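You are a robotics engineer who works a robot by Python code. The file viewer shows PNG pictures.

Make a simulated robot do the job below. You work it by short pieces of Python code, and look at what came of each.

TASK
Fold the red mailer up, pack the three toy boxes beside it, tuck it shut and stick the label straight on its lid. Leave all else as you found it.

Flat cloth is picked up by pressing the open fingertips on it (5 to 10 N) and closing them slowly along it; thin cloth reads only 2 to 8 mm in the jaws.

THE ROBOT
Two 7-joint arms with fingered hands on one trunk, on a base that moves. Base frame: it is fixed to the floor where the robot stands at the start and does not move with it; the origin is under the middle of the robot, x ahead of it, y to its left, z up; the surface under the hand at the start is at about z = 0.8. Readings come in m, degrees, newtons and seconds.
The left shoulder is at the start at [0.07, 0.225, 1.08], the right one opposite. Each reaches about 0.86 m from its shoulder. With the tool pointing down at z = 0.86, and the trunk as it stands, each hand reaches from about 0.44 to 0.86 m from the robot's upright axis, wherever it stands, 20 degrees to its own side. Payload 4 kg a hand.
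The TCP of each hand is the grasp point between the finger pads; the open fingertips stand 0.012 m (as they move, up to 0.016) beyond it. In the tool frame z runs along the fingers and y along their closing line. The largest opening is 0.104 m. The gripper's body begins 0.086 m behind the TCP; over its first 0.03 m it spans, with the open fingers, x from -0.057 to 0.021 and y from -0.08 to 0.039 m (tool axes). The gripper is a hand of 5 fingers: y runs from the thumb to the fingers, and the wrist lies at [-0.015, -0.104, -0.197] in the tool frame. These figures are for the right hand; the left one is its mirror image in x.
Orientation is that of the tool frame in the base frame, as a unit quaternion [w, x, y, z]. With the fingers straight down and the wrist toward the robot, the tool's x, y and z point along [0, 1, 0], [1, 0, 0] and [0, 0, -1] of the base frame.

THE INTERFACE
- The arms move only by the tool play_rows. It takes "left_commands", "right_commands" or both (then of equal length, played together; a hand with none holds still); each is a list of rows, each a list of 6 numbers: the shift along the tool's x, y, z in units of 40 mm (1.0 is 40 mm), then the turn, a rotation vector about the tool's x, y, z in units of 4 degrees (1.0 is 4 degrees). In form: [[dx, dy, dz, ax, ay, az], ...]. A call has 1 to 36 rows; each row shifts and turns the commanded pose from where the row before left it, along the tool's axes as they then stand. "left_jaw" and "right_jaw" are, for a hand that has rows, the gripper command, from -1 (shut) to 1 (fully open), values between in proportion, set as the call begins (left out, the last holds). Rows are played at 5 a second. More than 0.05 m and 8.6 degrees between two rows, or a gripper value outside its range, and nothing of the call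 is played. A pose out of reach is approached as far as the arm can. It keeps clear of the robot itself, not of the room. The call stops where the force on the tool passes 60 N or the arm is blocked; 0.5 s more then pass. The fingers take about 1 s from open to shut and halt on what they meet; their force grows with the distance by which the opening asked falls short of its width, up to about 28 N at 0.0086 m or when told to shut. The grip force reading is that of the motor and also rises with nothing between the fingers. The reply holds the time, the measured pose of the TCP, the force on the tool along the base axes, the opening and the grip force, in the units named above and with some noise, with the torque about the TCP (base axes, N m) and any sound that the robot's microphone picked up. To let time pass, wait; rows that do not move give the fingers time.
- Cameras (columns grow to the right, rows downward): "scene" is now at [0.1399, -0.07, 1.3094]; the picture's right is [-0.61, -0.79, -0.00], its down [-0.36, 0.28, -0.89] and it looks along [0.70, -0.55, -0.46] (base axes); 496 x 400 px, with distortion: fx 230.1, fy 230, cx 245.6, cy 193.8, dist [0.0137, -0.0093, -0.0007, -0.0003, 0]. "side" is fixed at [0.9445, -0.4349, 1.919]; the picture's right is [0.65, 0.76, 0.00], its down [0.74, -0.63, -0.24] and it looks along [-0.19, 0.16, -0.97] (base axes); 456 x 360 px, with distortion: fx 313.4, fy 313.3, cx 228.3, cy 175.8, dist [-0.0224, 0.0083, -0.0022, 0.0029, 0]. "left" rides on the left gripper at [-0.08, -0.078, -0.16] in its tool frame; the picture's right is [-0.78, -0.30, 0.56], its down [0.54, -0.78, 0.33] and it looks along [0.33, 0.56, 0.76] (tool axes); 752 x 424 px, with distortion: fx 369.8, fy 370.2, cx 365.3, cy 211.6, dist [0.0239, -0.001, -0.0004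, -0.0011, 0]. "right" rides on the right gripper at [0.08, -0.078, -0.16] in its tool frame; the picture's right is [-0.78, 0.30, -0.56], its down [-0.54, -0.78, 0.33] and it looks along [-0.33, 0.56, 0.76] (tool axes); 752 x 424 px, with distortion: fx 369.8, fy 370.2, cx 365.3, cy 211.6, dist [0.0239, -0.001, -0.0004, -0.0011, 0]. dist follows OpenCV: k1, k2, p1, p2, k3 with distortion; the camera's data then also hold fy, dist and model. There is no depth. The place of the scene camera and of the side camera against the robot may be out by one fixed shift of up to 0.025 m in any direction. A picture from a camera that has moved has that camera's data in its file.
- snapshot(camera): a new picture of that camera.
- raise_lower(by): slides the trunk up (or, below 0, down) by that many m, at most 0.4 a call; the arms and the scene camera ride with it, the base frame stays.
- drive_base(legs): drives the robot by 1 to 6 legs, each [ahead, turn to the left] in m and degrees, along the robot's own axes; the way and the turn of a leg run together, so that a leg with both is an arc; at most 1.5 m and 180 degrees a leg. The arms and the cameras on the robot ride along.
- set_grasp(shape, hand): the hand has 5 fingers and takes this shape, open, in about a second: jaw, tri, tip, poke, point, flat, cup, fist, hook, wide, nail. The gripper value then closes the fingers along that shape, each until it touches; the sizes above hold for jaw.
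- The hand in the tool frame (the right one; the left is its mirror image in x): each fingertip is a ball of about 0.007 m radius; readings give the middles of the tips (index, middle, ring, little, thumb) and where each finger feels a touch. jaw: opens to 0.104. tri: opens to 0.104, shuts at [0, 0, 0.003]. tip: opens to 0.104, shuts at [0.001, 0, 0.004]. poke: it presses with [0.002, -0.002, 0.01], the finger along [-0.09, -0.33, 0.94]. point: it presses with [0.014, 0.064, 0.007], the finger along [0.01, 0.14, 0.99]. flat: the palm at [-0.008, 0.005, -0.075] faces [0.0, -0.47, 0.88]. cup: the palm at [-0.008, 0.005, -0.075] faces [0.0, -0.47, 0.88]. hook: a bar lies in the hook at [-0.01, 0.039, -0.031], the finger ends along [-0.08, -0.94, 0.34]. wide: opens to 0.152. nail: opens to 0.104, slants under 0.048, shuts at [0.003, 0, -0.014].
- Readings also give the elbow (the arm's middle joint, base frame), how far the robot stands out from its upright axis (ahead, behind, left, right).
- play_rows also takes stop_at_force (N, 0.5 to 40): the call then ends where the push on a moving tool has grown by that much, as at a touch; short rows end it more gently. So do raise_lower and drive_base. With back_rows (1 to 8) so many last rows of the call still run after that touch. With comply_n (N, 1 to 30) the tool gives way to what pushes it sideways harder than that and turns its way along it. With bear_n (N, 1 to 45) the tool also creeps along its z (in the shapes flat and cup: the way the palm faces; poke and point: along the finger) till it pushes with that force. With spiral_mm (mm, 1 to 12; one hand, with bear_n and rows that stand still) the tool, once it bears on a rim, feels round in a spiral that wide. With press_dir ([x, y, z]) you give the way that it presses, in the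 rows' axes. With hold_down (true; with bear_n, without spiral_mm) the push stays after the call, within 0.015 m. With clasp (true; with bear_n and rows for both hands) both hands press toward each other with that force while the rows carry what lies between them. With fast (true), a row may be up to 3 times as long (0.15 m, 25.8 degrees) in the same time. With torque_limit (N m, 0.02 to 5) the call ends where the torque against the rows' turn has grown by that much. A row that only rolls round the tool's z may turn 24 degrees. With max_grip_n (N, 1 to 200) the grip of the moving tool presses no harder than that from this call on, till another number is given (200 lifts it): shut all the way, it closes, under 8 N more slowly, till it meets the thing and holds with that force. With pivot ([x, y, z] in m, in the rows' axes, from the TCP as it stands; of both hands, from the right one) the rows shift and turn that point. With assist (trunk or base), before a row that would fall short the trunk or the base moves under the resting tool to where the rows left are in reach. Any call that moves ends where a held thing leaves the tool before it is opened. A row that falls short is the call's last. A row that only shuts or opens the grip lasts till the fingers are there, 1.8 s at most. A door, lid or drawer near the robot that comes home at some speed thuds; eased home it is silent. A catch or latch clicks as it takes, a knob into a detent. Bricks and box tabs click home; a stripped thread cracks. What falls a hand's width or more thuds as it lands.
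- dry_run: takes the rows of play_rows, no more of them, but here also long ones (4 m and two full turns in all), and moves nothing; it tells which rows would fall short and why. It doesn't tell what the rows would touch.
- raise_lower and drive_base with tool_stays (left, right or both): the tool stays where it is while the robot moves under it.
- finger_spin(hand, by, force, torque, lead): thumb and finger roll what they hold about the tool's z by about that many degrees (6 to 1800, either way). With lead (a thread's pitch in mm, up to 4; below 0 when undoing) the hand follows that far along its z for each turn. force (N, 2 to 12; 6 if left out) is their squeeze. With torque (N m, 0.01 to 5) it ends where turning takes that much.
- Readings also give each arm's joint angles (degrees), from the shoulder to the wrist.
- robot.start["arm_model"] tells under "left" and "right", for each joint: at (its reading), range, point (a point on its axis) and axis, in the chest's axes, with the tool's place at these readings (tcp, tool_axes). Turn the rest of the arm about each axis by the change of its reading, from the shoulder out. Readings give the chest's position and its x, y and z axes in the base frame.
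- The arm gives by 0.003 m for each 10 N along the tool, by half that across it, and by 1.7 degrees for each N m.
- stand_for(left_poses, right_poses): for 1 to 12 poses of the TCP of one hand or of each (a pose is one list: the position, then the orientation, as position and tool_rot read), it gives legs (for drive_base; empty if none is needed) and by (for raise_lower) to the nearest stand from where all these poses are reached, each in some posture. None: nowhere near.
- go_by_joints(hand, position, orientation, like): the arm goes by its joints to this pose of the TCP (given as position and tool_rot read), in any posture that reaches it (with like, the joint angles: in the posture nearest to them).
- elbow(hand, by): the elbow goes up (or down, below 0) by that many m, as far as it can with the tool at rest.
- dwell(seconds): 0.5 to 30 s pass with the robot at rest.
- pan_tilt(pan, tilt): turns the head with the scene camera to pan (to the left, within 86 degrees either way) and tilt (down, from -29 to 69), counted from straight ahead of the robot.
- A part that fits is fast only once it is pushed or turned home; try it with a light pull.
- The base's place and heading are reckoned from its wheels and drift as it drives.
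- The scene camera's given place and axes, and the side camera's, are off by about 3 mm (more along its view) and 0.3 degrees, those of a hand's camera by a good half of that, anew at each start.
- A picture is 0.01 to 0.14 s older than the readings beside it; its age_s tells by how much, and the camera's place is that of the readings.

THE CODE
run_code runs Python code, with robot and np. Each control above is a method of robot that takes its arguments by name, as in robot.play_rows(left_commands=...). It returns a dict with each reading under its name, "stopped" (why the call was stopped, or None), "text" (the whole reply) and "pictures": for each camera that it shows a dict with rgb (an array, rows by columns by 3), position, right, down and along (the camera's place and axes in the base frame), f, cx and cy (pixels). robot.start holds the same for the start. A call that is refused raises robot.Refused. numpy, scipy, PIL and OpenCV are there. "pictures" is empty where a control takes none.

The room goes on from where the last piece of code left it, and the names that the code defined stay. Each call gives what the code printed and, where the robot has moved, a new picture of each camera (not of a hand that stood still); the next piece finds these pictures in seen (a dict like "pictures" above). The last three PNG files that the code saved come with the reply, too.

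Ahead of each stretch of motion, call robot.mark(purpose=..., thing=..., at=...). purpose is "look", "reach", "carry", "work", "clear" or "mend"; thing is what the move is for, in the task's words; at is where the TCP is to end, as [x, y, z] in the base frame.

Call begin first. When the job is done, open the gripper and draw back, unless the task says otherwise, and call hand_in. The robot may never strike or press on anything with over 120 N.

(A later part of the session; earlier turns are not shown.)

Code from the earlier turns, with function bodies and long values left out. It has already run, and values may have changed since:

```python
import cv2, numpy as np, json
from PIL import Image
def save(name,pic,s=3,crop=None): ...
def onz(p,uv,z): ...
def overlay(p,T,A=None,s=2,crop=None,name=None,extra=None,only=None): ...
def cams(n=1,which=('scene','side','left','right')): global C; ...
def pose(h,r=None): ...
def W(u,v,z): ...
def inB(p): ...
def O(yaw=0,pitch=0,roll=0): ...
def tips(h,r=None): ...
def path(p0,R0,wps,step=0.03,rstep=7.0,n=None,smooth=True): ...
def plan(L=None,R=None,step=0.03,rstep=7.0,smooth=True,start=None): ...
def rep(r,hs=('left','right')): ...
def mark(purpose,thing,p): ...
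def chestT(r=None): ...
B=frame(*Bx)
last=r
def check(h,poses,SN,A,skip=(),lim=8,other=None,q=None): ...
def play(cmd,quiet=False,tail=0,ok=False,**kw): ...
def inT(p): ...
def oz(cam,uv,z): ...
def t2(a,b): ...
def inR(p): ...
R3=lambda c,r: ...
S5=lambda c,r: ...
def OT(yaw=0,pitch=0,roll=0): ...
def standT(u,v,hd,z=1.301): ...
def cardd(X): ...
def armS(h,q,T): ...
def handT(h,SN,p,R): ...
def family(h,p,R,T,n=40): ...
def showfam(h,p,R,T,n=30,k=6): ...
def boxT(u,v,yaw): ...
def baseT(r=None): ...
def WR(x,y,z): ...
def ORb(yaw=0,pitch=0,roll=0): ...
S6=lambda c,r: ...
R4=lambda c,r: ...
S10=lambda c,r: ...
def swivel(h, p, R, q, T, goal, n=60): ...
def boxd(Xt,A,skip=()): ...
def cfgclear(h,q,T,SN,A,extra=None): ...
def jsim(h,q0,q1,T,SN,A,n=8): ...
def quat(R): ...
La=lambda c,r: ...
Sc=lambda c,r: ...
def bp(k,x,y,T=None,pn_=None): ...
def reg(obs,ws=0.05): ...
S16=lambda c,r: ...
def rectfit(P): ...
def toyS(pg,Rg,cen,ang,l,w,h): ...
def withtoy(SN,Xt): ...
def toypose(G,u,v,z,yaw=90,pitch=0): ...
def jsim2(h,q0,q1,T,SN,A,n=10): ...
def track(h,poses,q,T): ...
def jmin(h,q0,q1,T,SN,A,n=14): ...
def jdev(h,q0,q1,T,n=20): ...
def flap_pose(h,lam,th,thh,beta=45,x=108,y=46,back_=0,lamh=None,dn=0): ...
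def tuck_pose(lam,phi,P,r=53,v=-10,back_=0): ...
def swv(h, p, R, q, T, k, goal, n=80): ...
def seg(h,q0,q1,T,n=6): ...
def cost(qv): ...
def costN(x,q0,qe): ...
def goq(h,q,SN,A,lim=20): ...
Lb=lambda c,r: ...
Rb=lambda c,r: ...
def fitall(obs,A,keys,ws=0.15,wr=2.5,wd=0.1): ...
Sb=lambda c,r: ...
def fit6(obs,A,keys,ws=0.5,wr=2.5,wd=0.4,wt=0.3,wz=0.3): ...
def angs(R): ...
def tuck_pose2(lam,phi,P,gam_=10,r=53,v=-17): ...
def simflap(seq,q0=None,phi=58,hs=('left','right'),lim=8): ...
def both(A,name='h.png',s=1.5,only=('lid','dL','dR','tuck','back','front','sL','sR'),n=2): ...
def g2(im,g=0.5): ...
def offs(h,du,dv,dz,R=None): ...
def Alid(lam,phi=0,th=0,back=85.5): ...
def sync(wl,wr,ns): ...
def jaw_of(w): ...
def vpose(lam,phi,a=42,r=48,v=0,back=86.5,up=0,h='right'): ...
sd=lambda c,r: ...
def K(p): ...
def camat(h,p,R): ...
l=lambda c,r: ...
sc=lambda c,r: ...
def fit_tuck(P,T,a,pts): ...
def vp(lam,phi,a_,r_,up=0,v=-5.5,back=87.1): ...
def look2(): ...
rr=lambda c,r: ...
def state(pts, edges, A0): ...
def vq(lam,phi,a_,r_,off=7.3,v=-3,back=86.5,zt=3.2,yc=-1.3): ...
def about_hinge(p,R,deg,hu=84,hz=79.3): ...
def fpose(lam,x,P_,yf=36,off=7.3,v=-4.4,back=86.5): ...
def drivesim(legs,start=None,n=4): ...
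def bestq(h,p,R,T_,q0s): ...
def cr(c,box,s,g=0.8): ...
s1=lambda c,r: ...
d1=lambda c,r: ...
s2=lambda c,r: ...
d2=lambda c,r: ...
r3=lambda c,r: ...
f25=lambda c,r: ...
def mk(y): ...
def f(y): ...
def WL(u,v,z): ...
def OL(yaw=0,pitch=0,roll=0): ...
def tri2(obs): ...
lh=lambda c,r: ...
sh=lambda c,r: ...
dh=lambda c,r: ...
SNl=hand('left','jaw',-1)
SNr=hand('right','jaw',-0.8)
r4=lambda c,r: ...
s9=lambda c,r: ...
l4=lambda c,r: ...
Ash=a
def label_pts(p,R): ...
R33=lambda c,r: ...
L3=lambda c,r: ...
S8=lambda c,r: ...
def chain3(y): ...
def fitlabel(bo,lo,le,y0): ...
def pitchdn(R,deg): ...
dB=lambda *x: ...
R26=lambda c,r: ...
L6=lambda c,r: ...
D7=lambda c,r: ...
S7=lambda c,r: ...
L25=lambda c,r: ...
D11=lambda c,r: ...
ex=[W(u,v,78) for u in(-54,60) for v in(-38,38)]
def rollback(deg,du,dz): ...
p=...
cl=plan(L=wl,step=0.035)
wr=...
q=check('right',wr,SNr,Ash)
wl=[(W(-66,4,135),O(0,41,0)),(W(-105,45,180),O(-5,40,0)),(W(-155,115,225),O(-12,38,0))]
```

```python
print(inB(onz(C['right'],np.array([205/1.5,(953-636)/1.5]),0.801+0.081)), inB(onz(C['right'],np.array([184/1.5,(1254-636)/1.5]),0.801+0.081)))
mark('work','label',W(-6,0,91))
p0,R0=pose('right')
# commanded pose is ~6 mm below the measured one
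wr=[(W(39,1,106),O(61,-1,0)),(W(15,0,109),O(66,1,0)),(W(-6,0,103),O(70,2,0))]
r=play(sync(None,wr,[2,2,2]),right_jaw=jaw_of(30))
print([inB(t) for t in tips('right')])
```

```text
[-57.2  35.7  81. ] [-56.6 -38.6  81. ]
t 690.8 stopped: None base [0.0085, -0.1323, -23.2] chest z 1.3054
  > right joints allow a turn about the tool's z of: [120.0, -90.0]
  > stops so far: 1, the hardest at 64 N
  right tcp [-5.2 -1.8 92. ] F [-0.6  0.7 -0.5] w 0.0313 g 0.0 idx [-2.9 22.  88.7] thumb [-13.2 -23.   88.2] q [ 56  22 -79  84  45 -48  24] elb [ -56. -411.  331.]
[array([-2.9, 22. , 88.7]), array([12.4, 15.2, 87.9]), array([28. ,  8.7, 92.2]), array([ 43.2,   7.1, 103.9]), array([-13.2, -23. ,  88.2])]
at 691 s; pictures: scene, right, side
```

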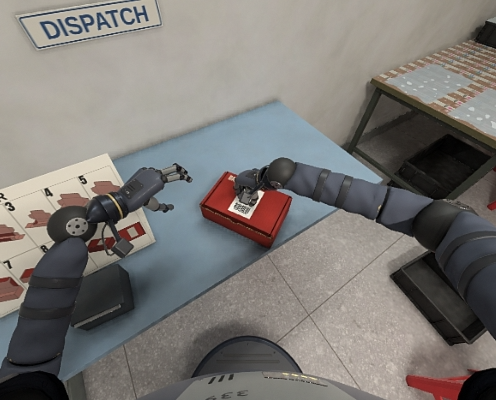

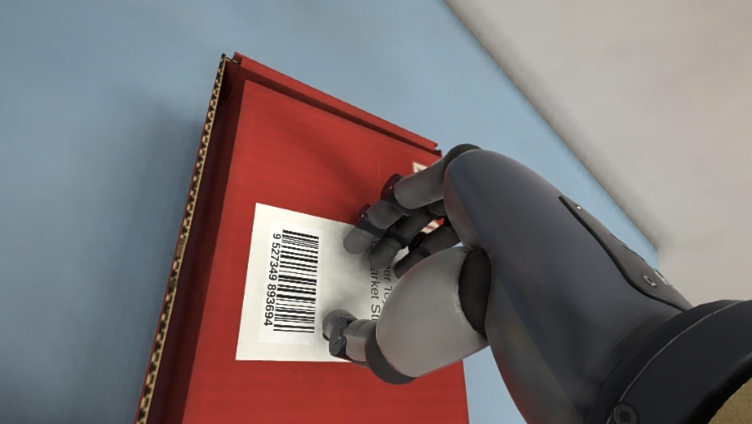

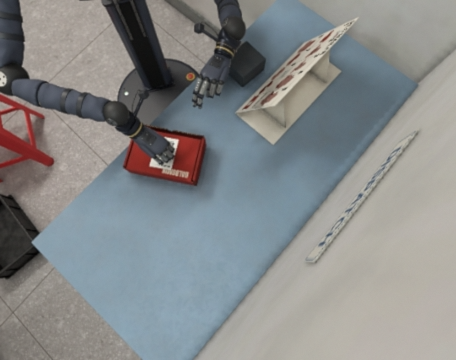

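```python
r=play({'right_commands':[[0]*6]*7},tail=0,bear_n=15)
print([inB(t) for t in tips('right')])
cams(2)
Image.fromarray(np.vstack([overlay(C['left'],B,Ash,1.5,only=('lid',),extra=ex),overlay(C['right'],B,Ash,1.5,only=('lid',),extra=ex)]).astype(np.uint8)).save('h.png')
```

```text
t 692.7 stopped: None base [0.0085, -0.1323, -23.2] chest z 1.3041
  > left_mean force: [0.09, 0.08, -0.03]
  > right_mean force: [-1.46, -1.17, 13.02]
  > right_touch: [-, [-0.0132, 0.0173, 0.0114], -, -, [0.0024, -0.0264, 0.0109]]
  > right joints allow a turn about the tool's z of: [110.0, -90.0]
  > stops so far: 1, the hardest at 64 N
  right tcp [-6.  -1.  89.5] F [-0.4 -3.  15. ] w 0.0326 g 6.9 idx [-4.5 20.  87.3] thumb [-11.9 -22.5  87.2] q [ 56  22 -79  83  45 -48  24] elb [ -59. -412.  330.]
[array([-4.5, 20. , 87.3]), array([11.2, 13.9, 86.9]), array([27.3,  9.4, 89.7]), array([ 42.4,   7.8, 101.4]), array([-11.9, -22.5,  87.2])]
at 693 s; pictures: scene, right, side, h.png
```

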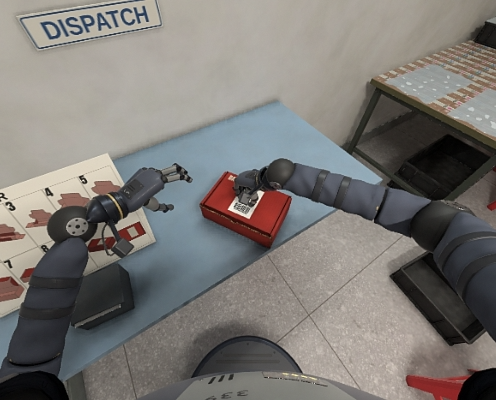

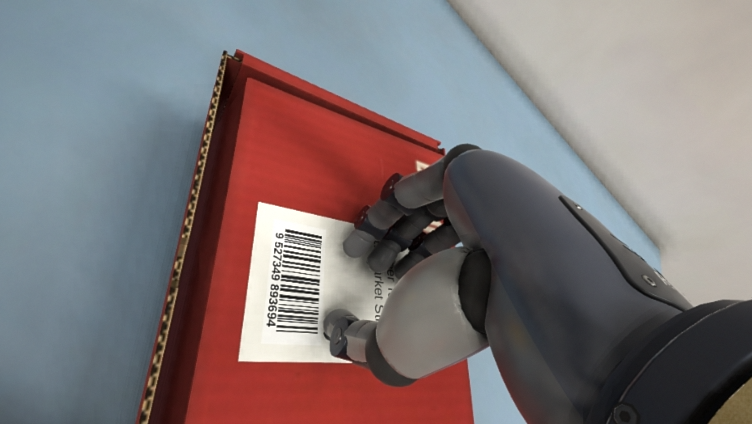

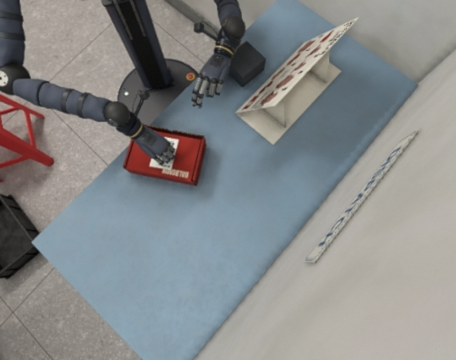

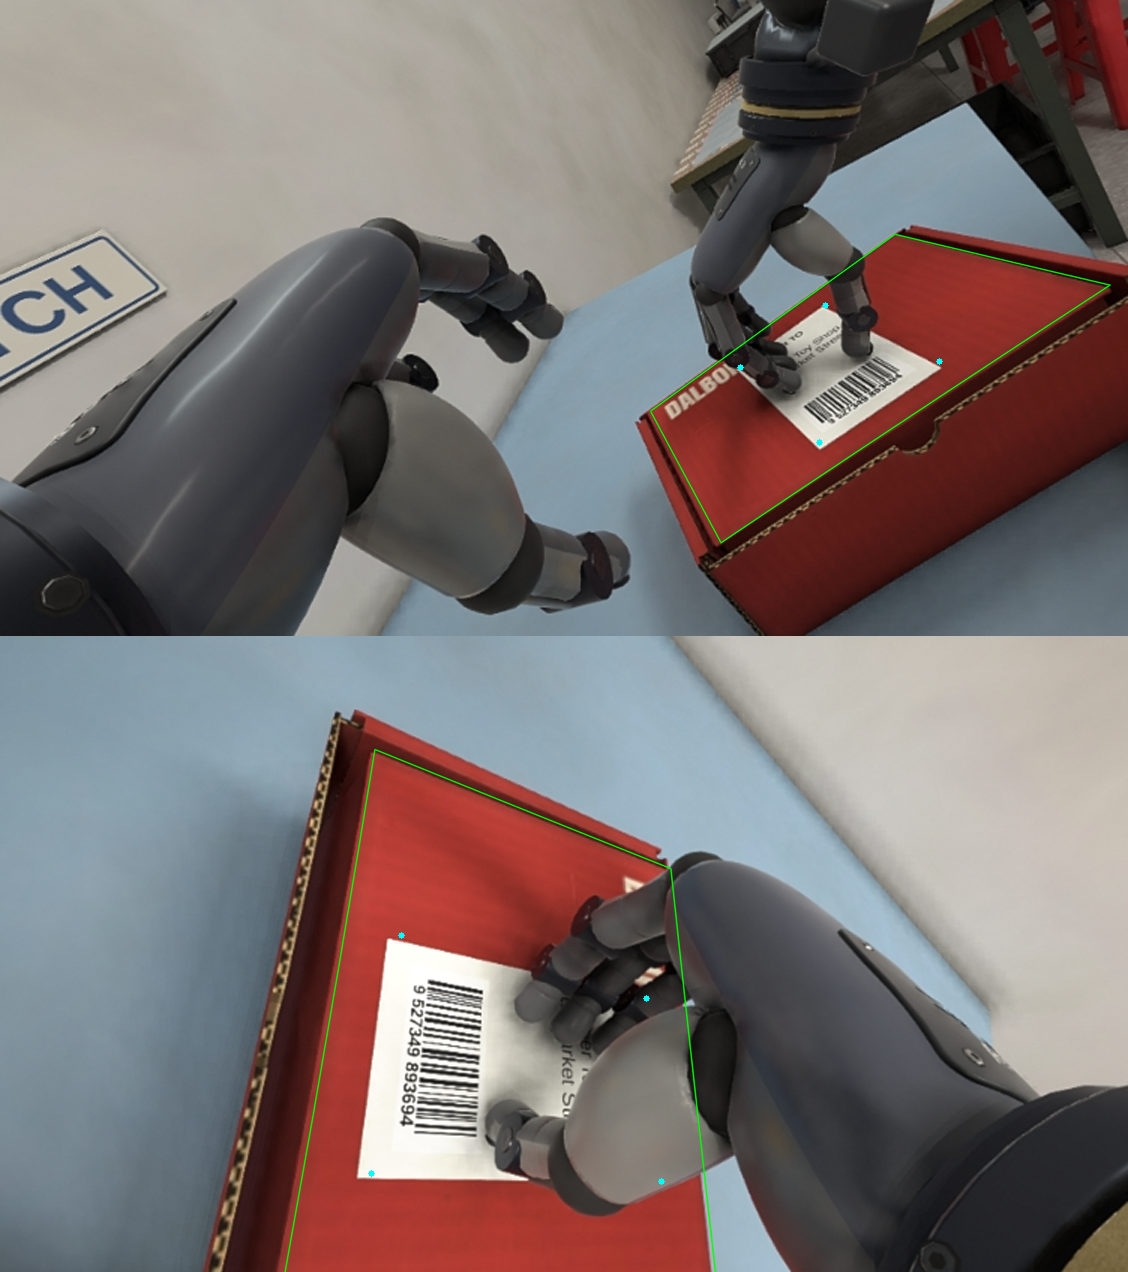

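```python
mark('work','label',W(-42,0,88))
wr=[(W(-8,-1,105),O(70,2,0)),(W(-27,0,107),O(70,2,0)),(W(-42,1,100),O(70,1,0))]
r=play(sync(None,wr,[2,1,2]))
p,_=pose('right')
if inB(p)[2]<100 and abs(inB(p)[0]+42)<4:
    r=play({'right_commands':[[0]*6]*8},tail=0,bear_n=15)
print([inB(t) for t in tips('right')])
cams(2)
Image.fromarray(np.vstack([overlay(C['left'],B,Ash,1.5,only=('lid',),extra=ex),overlay(C['right'],B,Ash,1.5,only=('lid',),extra=ex)]).astype(np.uint8)).save('h.png')
```

```text
t 693.6 stopped: stopped in row 3 (right hand): the held thing left the tool; the commanded pose is now the measured one base [0.0085, -0.1323, -23.2] chest z 1.304
  > right joints allow a turn about the tool's z of: [120.0, -90.0]
  > stops so far: 1, the hardest at 64 N
  > stopped in row 3 (right hand): the held thing left the tool; the commanded pose is now the measured one
  right tcp [-5.8 -1.2 90.7] F [-0.1 -0.2  0.1] w 0.0311 g 0.1 idx [-4.4 21.5 87.7] thumb [-14.1 -22.3  89.3] q [ 56  22 -79  84  44 -48  24] elb [ -60. -414.  331.]
Traceback (most recent call last):
  File "code371", line 3, in <module>
    r=play(sync(None,wr,[2,1,2]))
  File "code167", line 9, in play
    if r['stopped'] and not ok: raise Stop(r['stopped'])
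                                ^^^^^^^^^^^^^^^^^^^^^^^^
Stop: stopped in row 3 (right hand): the held thing left the tool; the commanded pose is now the measured one
at 694 s; pictures: scene, side
```

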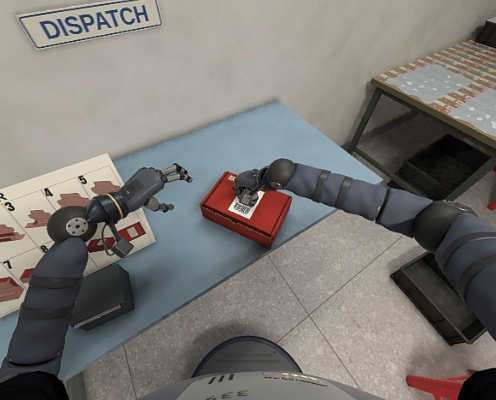

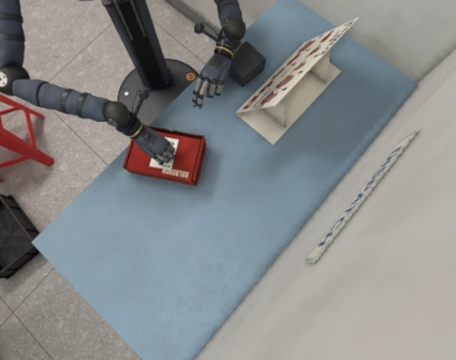

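```python
wr=[(W(-11,-1,98),O(70,2,0)),(W(-30,0,98),O(70,2,0)),(W(-42,1,92),O(70,1,0))]
r=play(sync(None,wr,[1,1,2]))
p,_=pose('right')
if inB(p)[2]<100 and abs(inB(p)[0]+42)<4:
    r=play({'right_commands':[[0]*6]*8},tail=0,bear_n=15)
print([inB(t) for t in tips('right')])
cams(2)
Image.fromarray(np.vstack([overlay(C['left'],B,Ash,1.5,only=('lid',),extra=ex),overlay(C['right'],B,Ash,1.5,only=('lid',),extra=ex)]).astype(np.uint8)).save('h.png')
```

```text
t 694.7 stopped: None base [0.0085, -0.1323, -23.2] chest z 1.3034
  > right joints allow a turn about the tool's z of: [110.0, -110.0]
  > stops so far: 1, the hardest at 64 N
  right tcp [-42.3   1.6  93.8] F [ 0.8  0.5 -0.2] w 0.031 g 0.2 idx [-40.9  24.3  90.8] thumb [-50.2 -19.4  89.5] q [ 54  22 -79  90  38 -52  30] elb [ -63. -415.  317.]
t 696.8 stopped: None base [0.0085, -0.1323, -23.2] chest z 1.3043
  > left_mean force: [-0.1, 0.06, -0.12]
  > right_mean force: [-1.27, -0.6, 12.81]
  > right_touch: [-, [-0.0152, 0.0203, 0.0111], -, -, [0.0033, -0.0268, 0.012]]
  > right joints allow a turn about the tool's z of: [100.0, -100.0]
  > stops so far: 1, the hardest at 64 N
  right tcp [-42.    2.3  88.3] F [-0.7 -0.4 13.2] w 0.0312 g 0.1 idx [-40.6  24.9  85.2] thumb [-50.  -18.7  84.1] q [ 53  21 -79  89  39 -51  30] elb [ -67. -413.  319.]
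[array([-40.6,  24.9,  85.2]), array([-24.4,  19.2,  84.3]), array([-8.8, 12.9, 88.5]), array([  6.3,  11.4, 100.3]), array([-50. , -18.7,  84.1])]
at 697 s; pictures: scene, right, side, h.png
```

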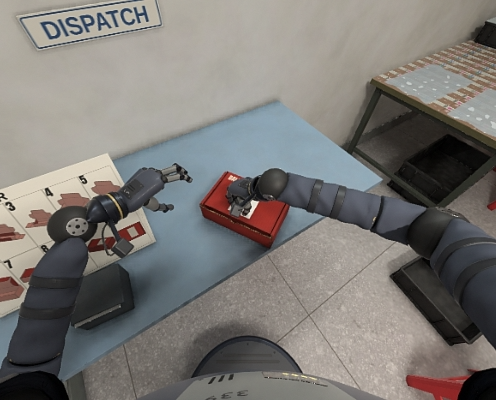

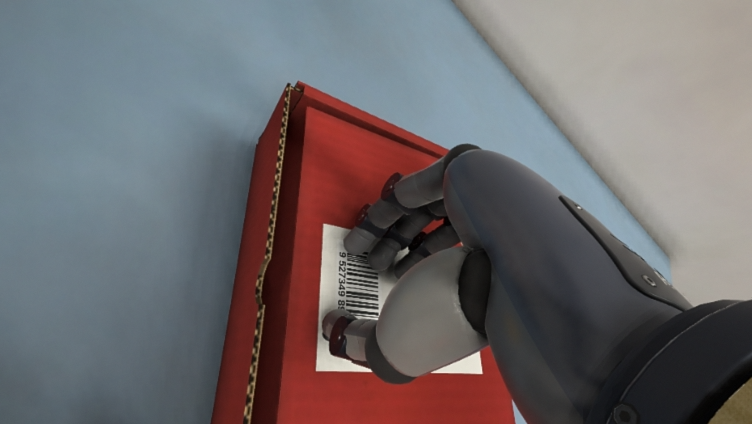

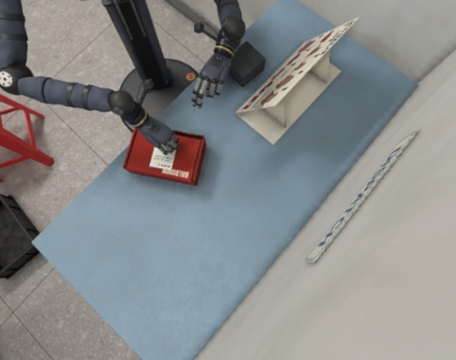

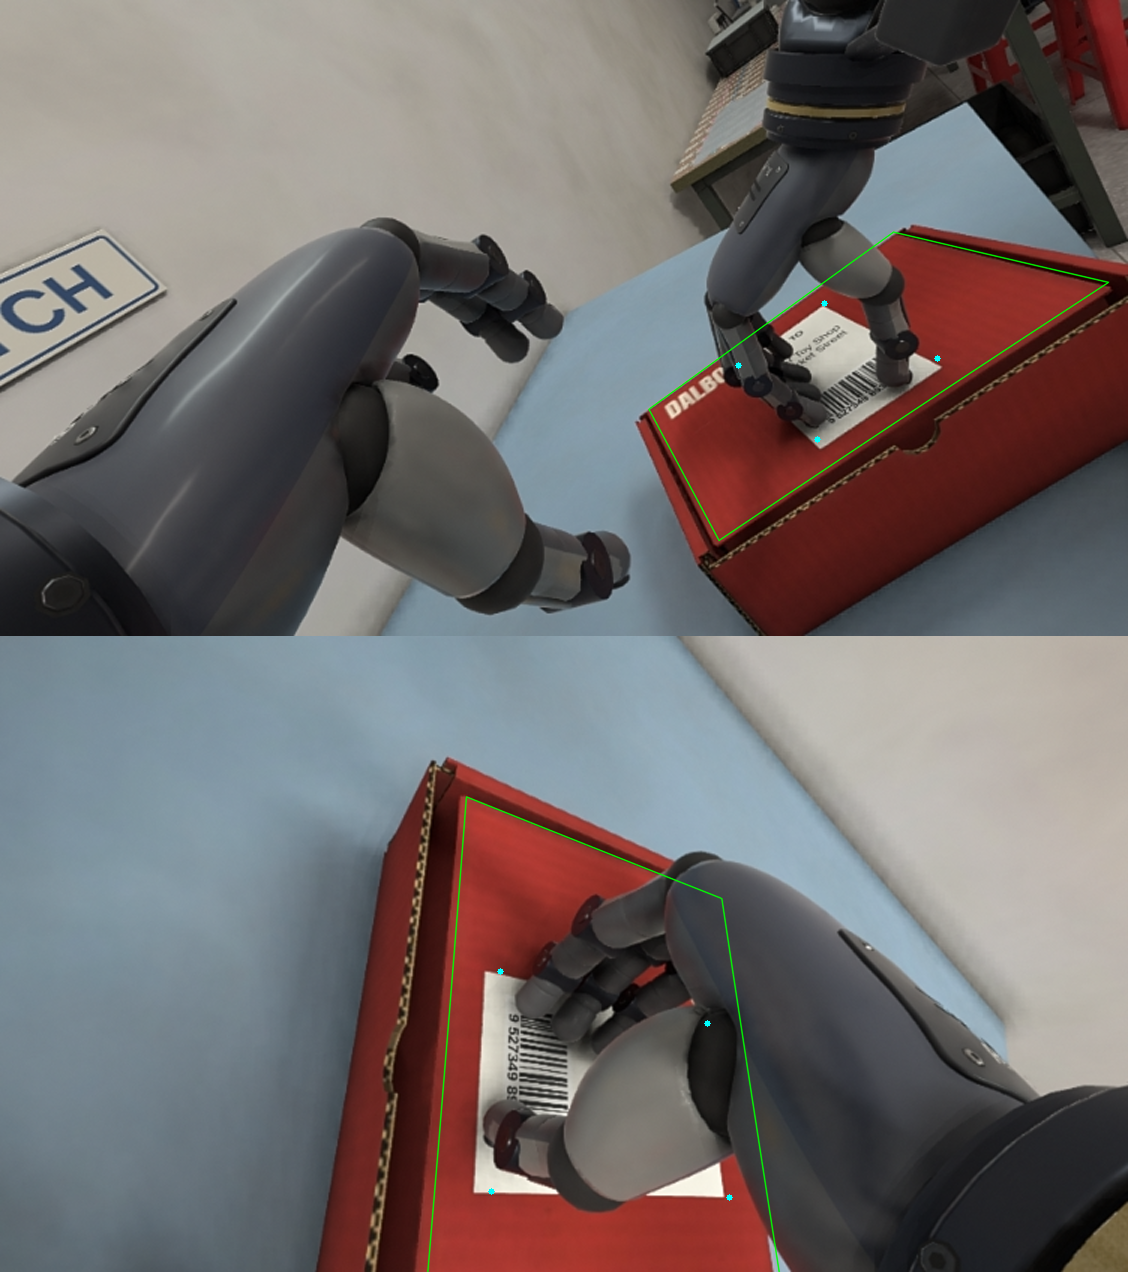

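```python
C0=C
mark('carry','mailer',W(-42+22,2+36,88))
r=play(sync(None,[offs('right',8,13,0)],[3]))
cams(2)
Image.fromarray(np.vstack([overlay(C['left'],B,Ash,1.5,only=('lid',),extra=ex),overlay(C['right'],B,Ash,1.5,only=('lid',),extra=ex)]).astype(np.uint8)).save('h.png')
```

```text
t 697.9 stopped: None base [0.0084, -0.1323, -23.2] chest z 1.3041
  > right_touch: [-, [-0.0142, 0.0201, 0.0116], -, -, [0.0031, -0.03, 0.0117]]
  > right joints allow a turn about the tool's z of: [100.0, -90.0]
  > stops so far: 1, the hardest at 64 N
  right tcp [-37.4  13.9  89.4] F [-2.2 -3.3 10.3] w 0.0311 g 0.0 idx [-36.   36.5  86.2] thumb [-46.6 -11.5  85.9] q [ 54  19 -79  85  40 -51  28] elb [ -64. -399.  323.]
at 698 s; pictures: scene, right, side, h.png
```

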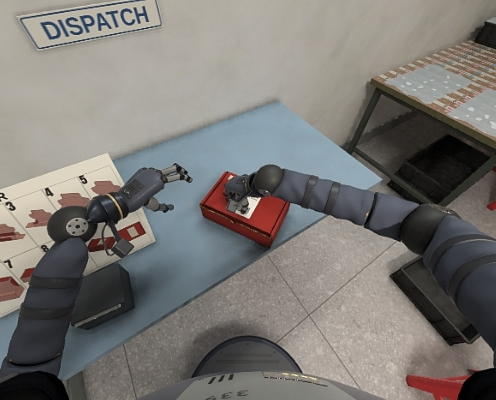

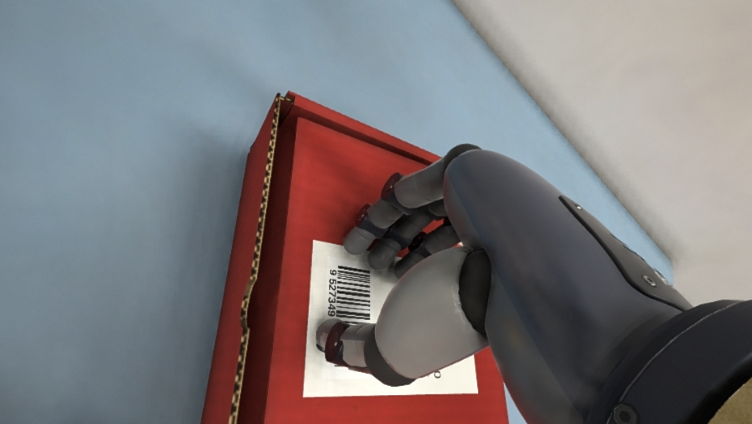

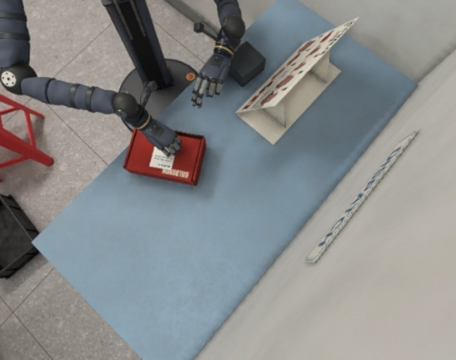

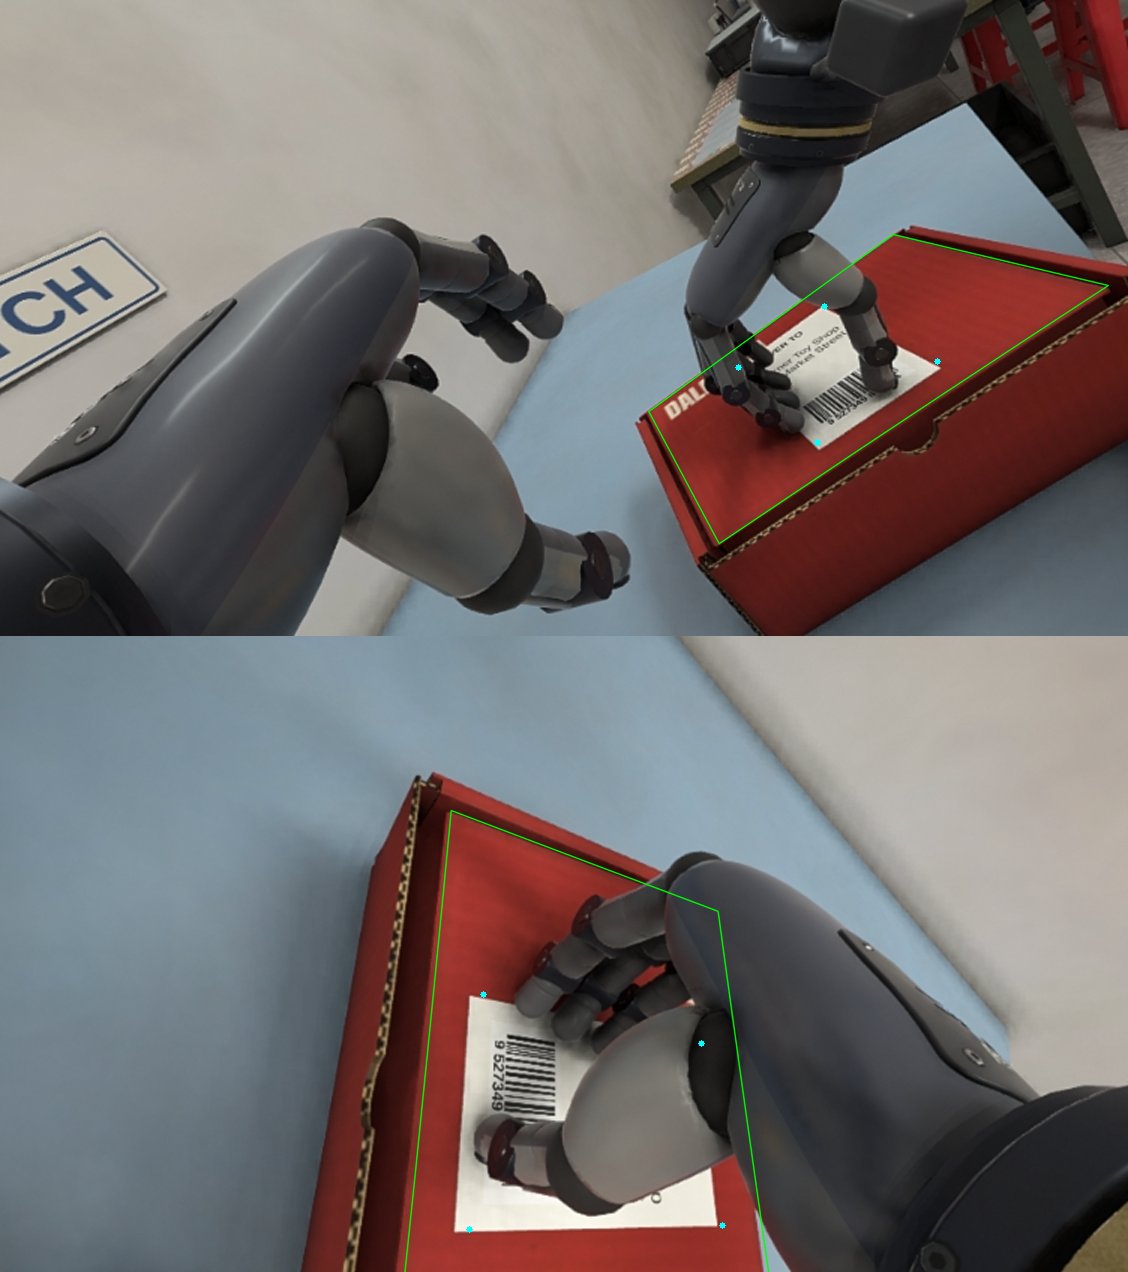

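```python
mark('work','label',W(30,2,91))
p0,R0=pose('right'); z0=inB(p0)[2]
wr=[(W(-22,4,z0),R0),(W(4,0,z0),R0),(W(28,2,z0),R0)]
r=play(sync(None,wr,[2,3,3]),tail=0,bear_n=11,ok=True)
print([inB(t) for t in tips('right')])
cams(2)
Image.fromarray(np.vstack([overlay(C['left'],B,Ash,1.5,only=('lid',),extra=ex),overlay(C['right'],B,Ash,1.5,only=('lid',),extra=ex)]).astype(np.uint8)).save('h.png')
```

```text
t 700.0 stopped: None base [0.0085, -0.1323, -23.2] chest z 1.3037
  > right_touch: [-, [-0.0151, 0.0219, 0.0137], -, -, [0.0033, -0.0331, 0.012]]
  > right joints allow a turn about the tool's z of: [110.0, -70.0]
  > stops so far: 1, the hardest at 64 N
  right tcp [26.9  6.1 89.8] F [-3.3  0.  13.2] w 0.0323 g 0.1 idx [28.3 28.8 86.9] thumb [ 18.3 -20.6  84.6] q [ 57  20 -78  76  51 -45  16] elb [ -54. -401.  333.]
[array([28.3, 28.8, 86.9]), array([45.4, 24.3, 84.9]), array([59.9, 18.6, 89.9]), array([ 75.2,  15. , 101.9]), array([ 18.3, -20.6,  84.6])]
at 700 s; pictures: scene, right, side, h.png
```

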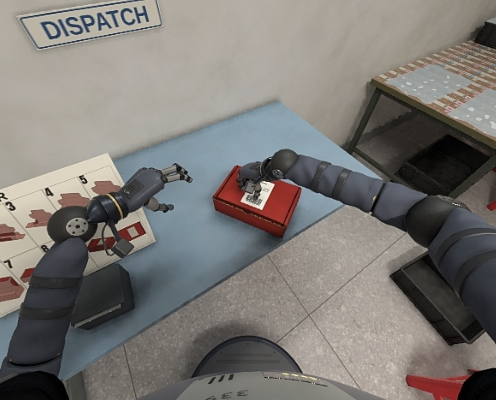

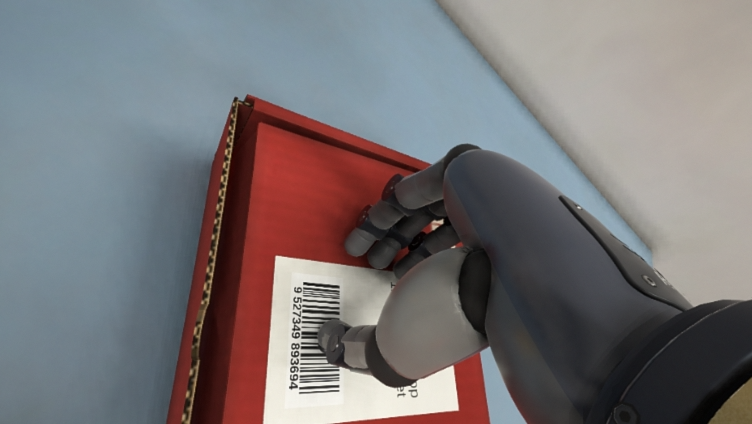

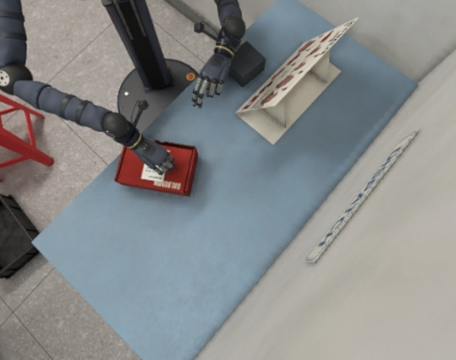

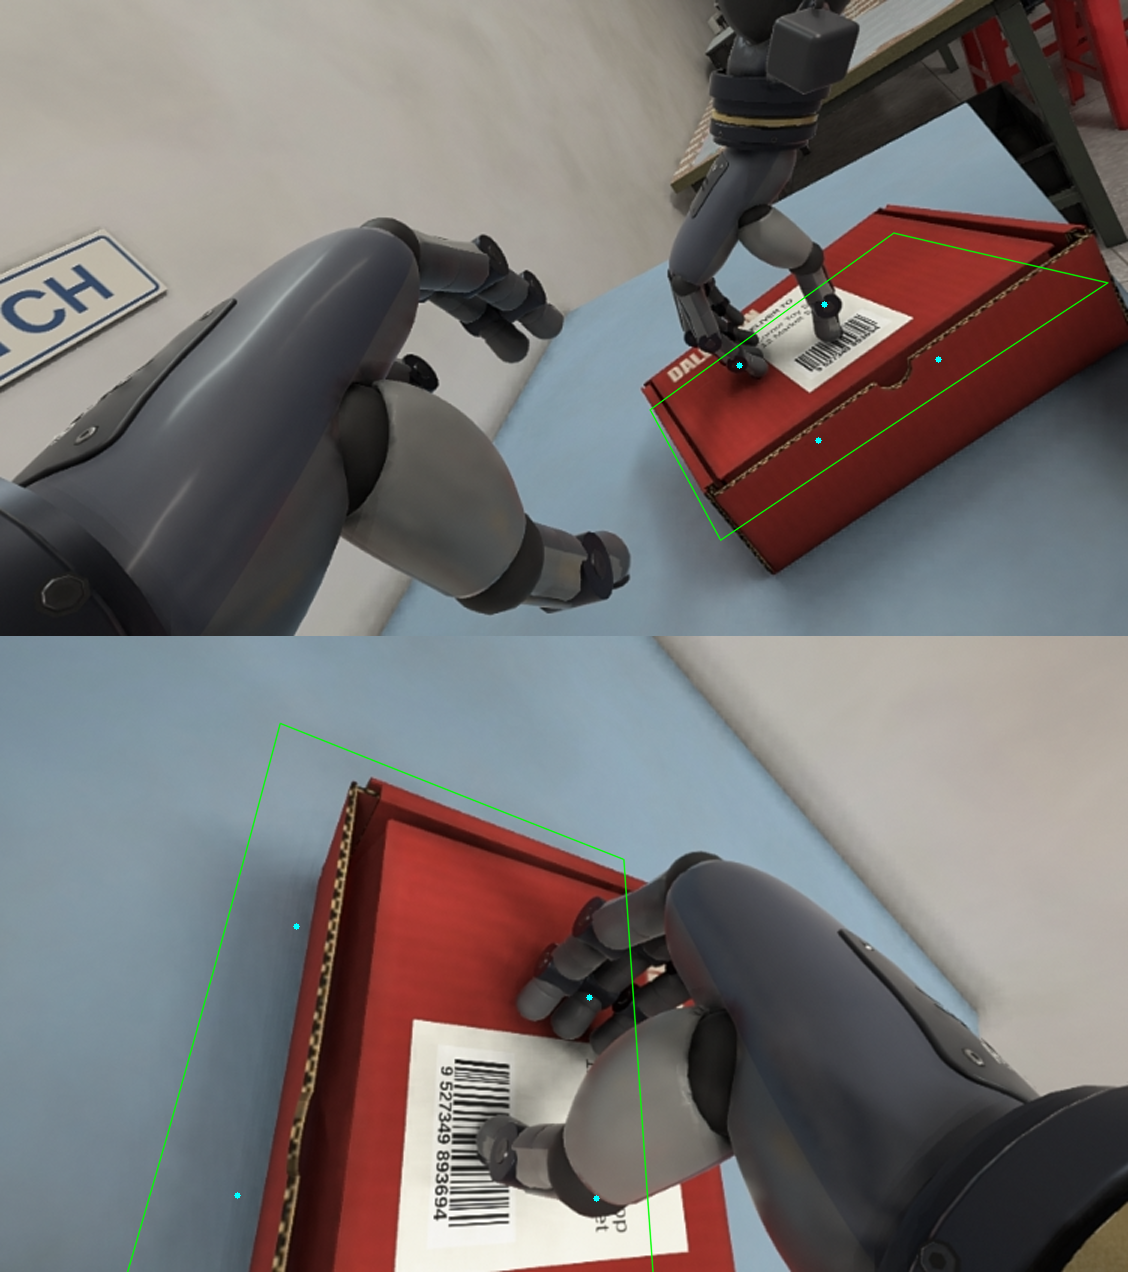

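```python
def Z(c,x,y,z): return inB(onz(C[c],np.array([x/1.5,(y-(636 if c=='right' else 0))/1.5]),0.801+z/1000))
print('label L',Z('left',810,391,78),Z('left',910,316,78),'R',Z('right',414,1020,78),Z('right',688,1252,80))
print('lid',Z('left',723,479,77),Z('left',1054,246,77),Z('right',388,821,77))
print('bottom',Z('left',776,574,0))
Image.fromarray(cr('side',(90,115,230,225),7)).save('d.png')
Image.fromarray(cr('scene',(190,140,330,260),7)).save('s.png')
```

```text
label L [-14.8  19.4  78. ] [-10.2 -55.4  78. ] R [-13.4  14.8  78. ] [101.8 -55.9  80. ]
lid [-35.1  94.9  77. ] [ -30.3 -129.7   77. ] [-30.7  88.8  77. ]
bottom [-39.2 106.6   0. ]
at 700 s; pictures: d.png, s.png
```

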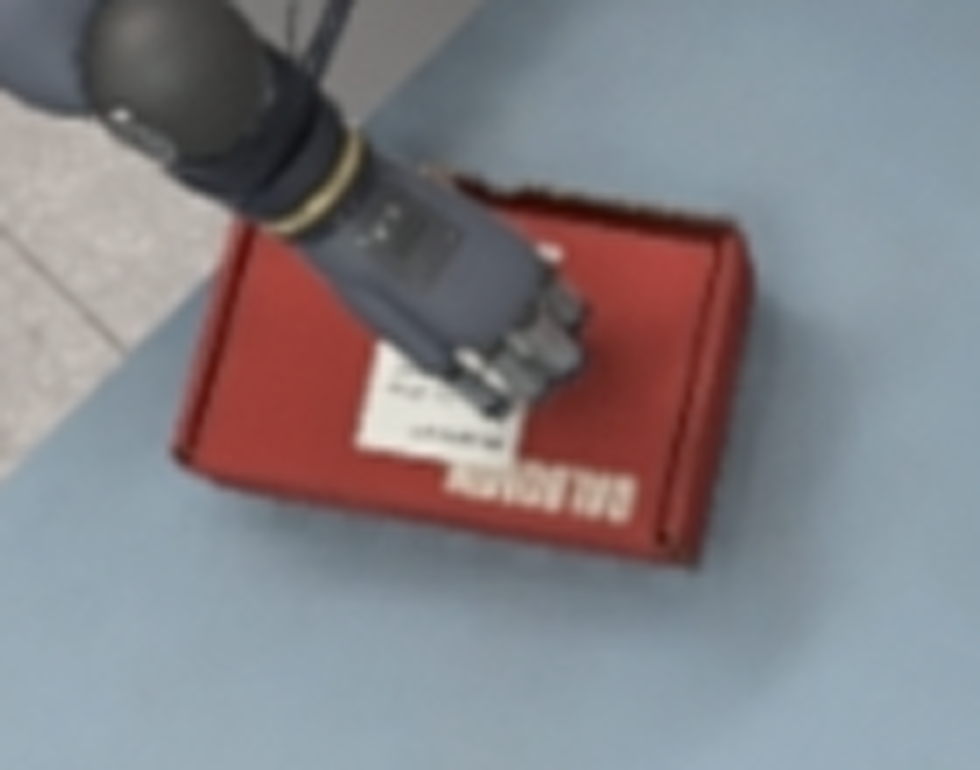

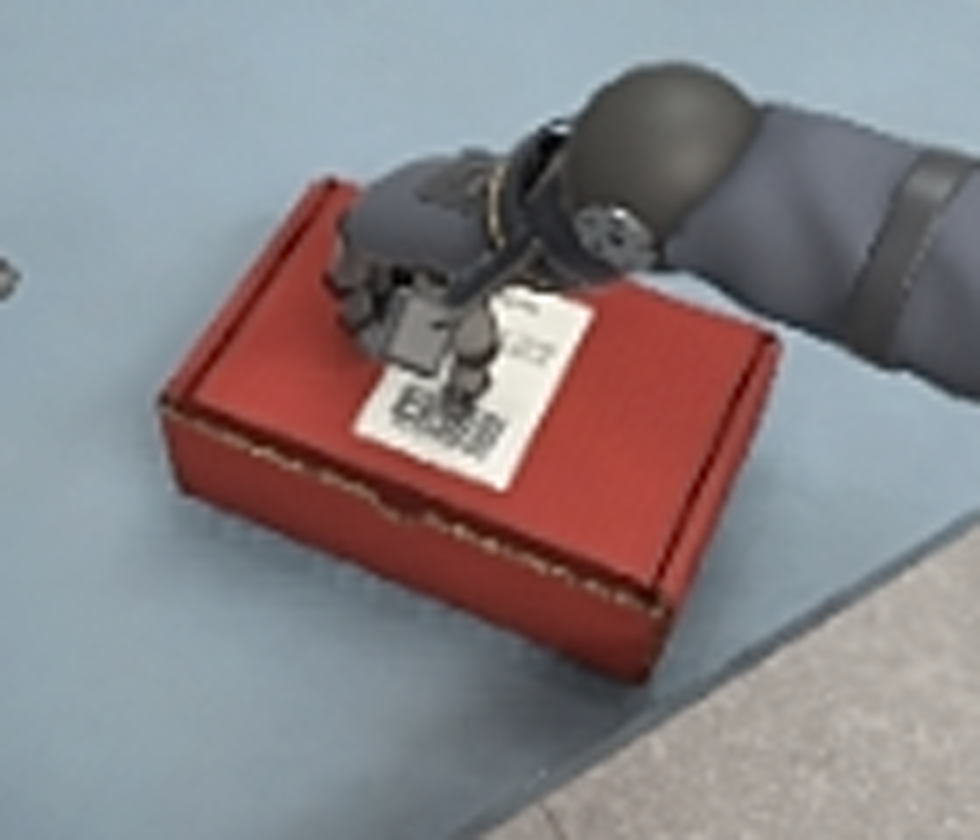

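```python
wr=[(W(26,4,118),O(69,1,0)),(W(15,-55,195),O(64,3,0)),(W(-10,-150,245),O(55,8,0))]
cmd=sync(None,wr,[2,3,4])
print(robot.dry_run(**cmd)['text'])
mark('clear','mailer',wr[-1][0])
r=play(cmd,right_jaw=jaw_of(80),ok=True)
cams(4)
Image.fromarray(np.vstack([overlay(C['left'],None,None,1.5),overlay(C['right'],None,None,1.5)]).astype(np.uint8)).save('h.png')
Image.fromarray(cr('side',(90,115,230,225),7)).save('d.png')
Image.fromarray(cr('scene',(190,140,330,260),7)).save('s.png')
```

```text
every row is in reach
right fingertips at the last pose, as now bent (base frame): [[0.434, -0.434, 1.038], [0.437, -0.45, 1.037], [0.438, -0.466, 1.042], [0.439, -0.481, 1.055], [0.385, -0.445, 1.031]]
t 702.3 stopped: None base [0.0085, -0.1323, -23.2] chest z 1.3043
  > right joints allow a turn about the tool's z of: [120.0, -210.0]
  > stops so far: 1, the hardest at 64 N
  right tcp [  -7.7 -152.3  236.8] F [ 0.2  1.2 -0.2] w 0.0813 g 0.0 idx [  13.7 -111.3  239.6] thumb [ -34.2 -190.5  227.2] q [ 56  52 -68 126  40 -63  45] elb [ -62. -576.  387.]
at 702 s; pictures: scene, right, side, h.png, d.png, s.png
```

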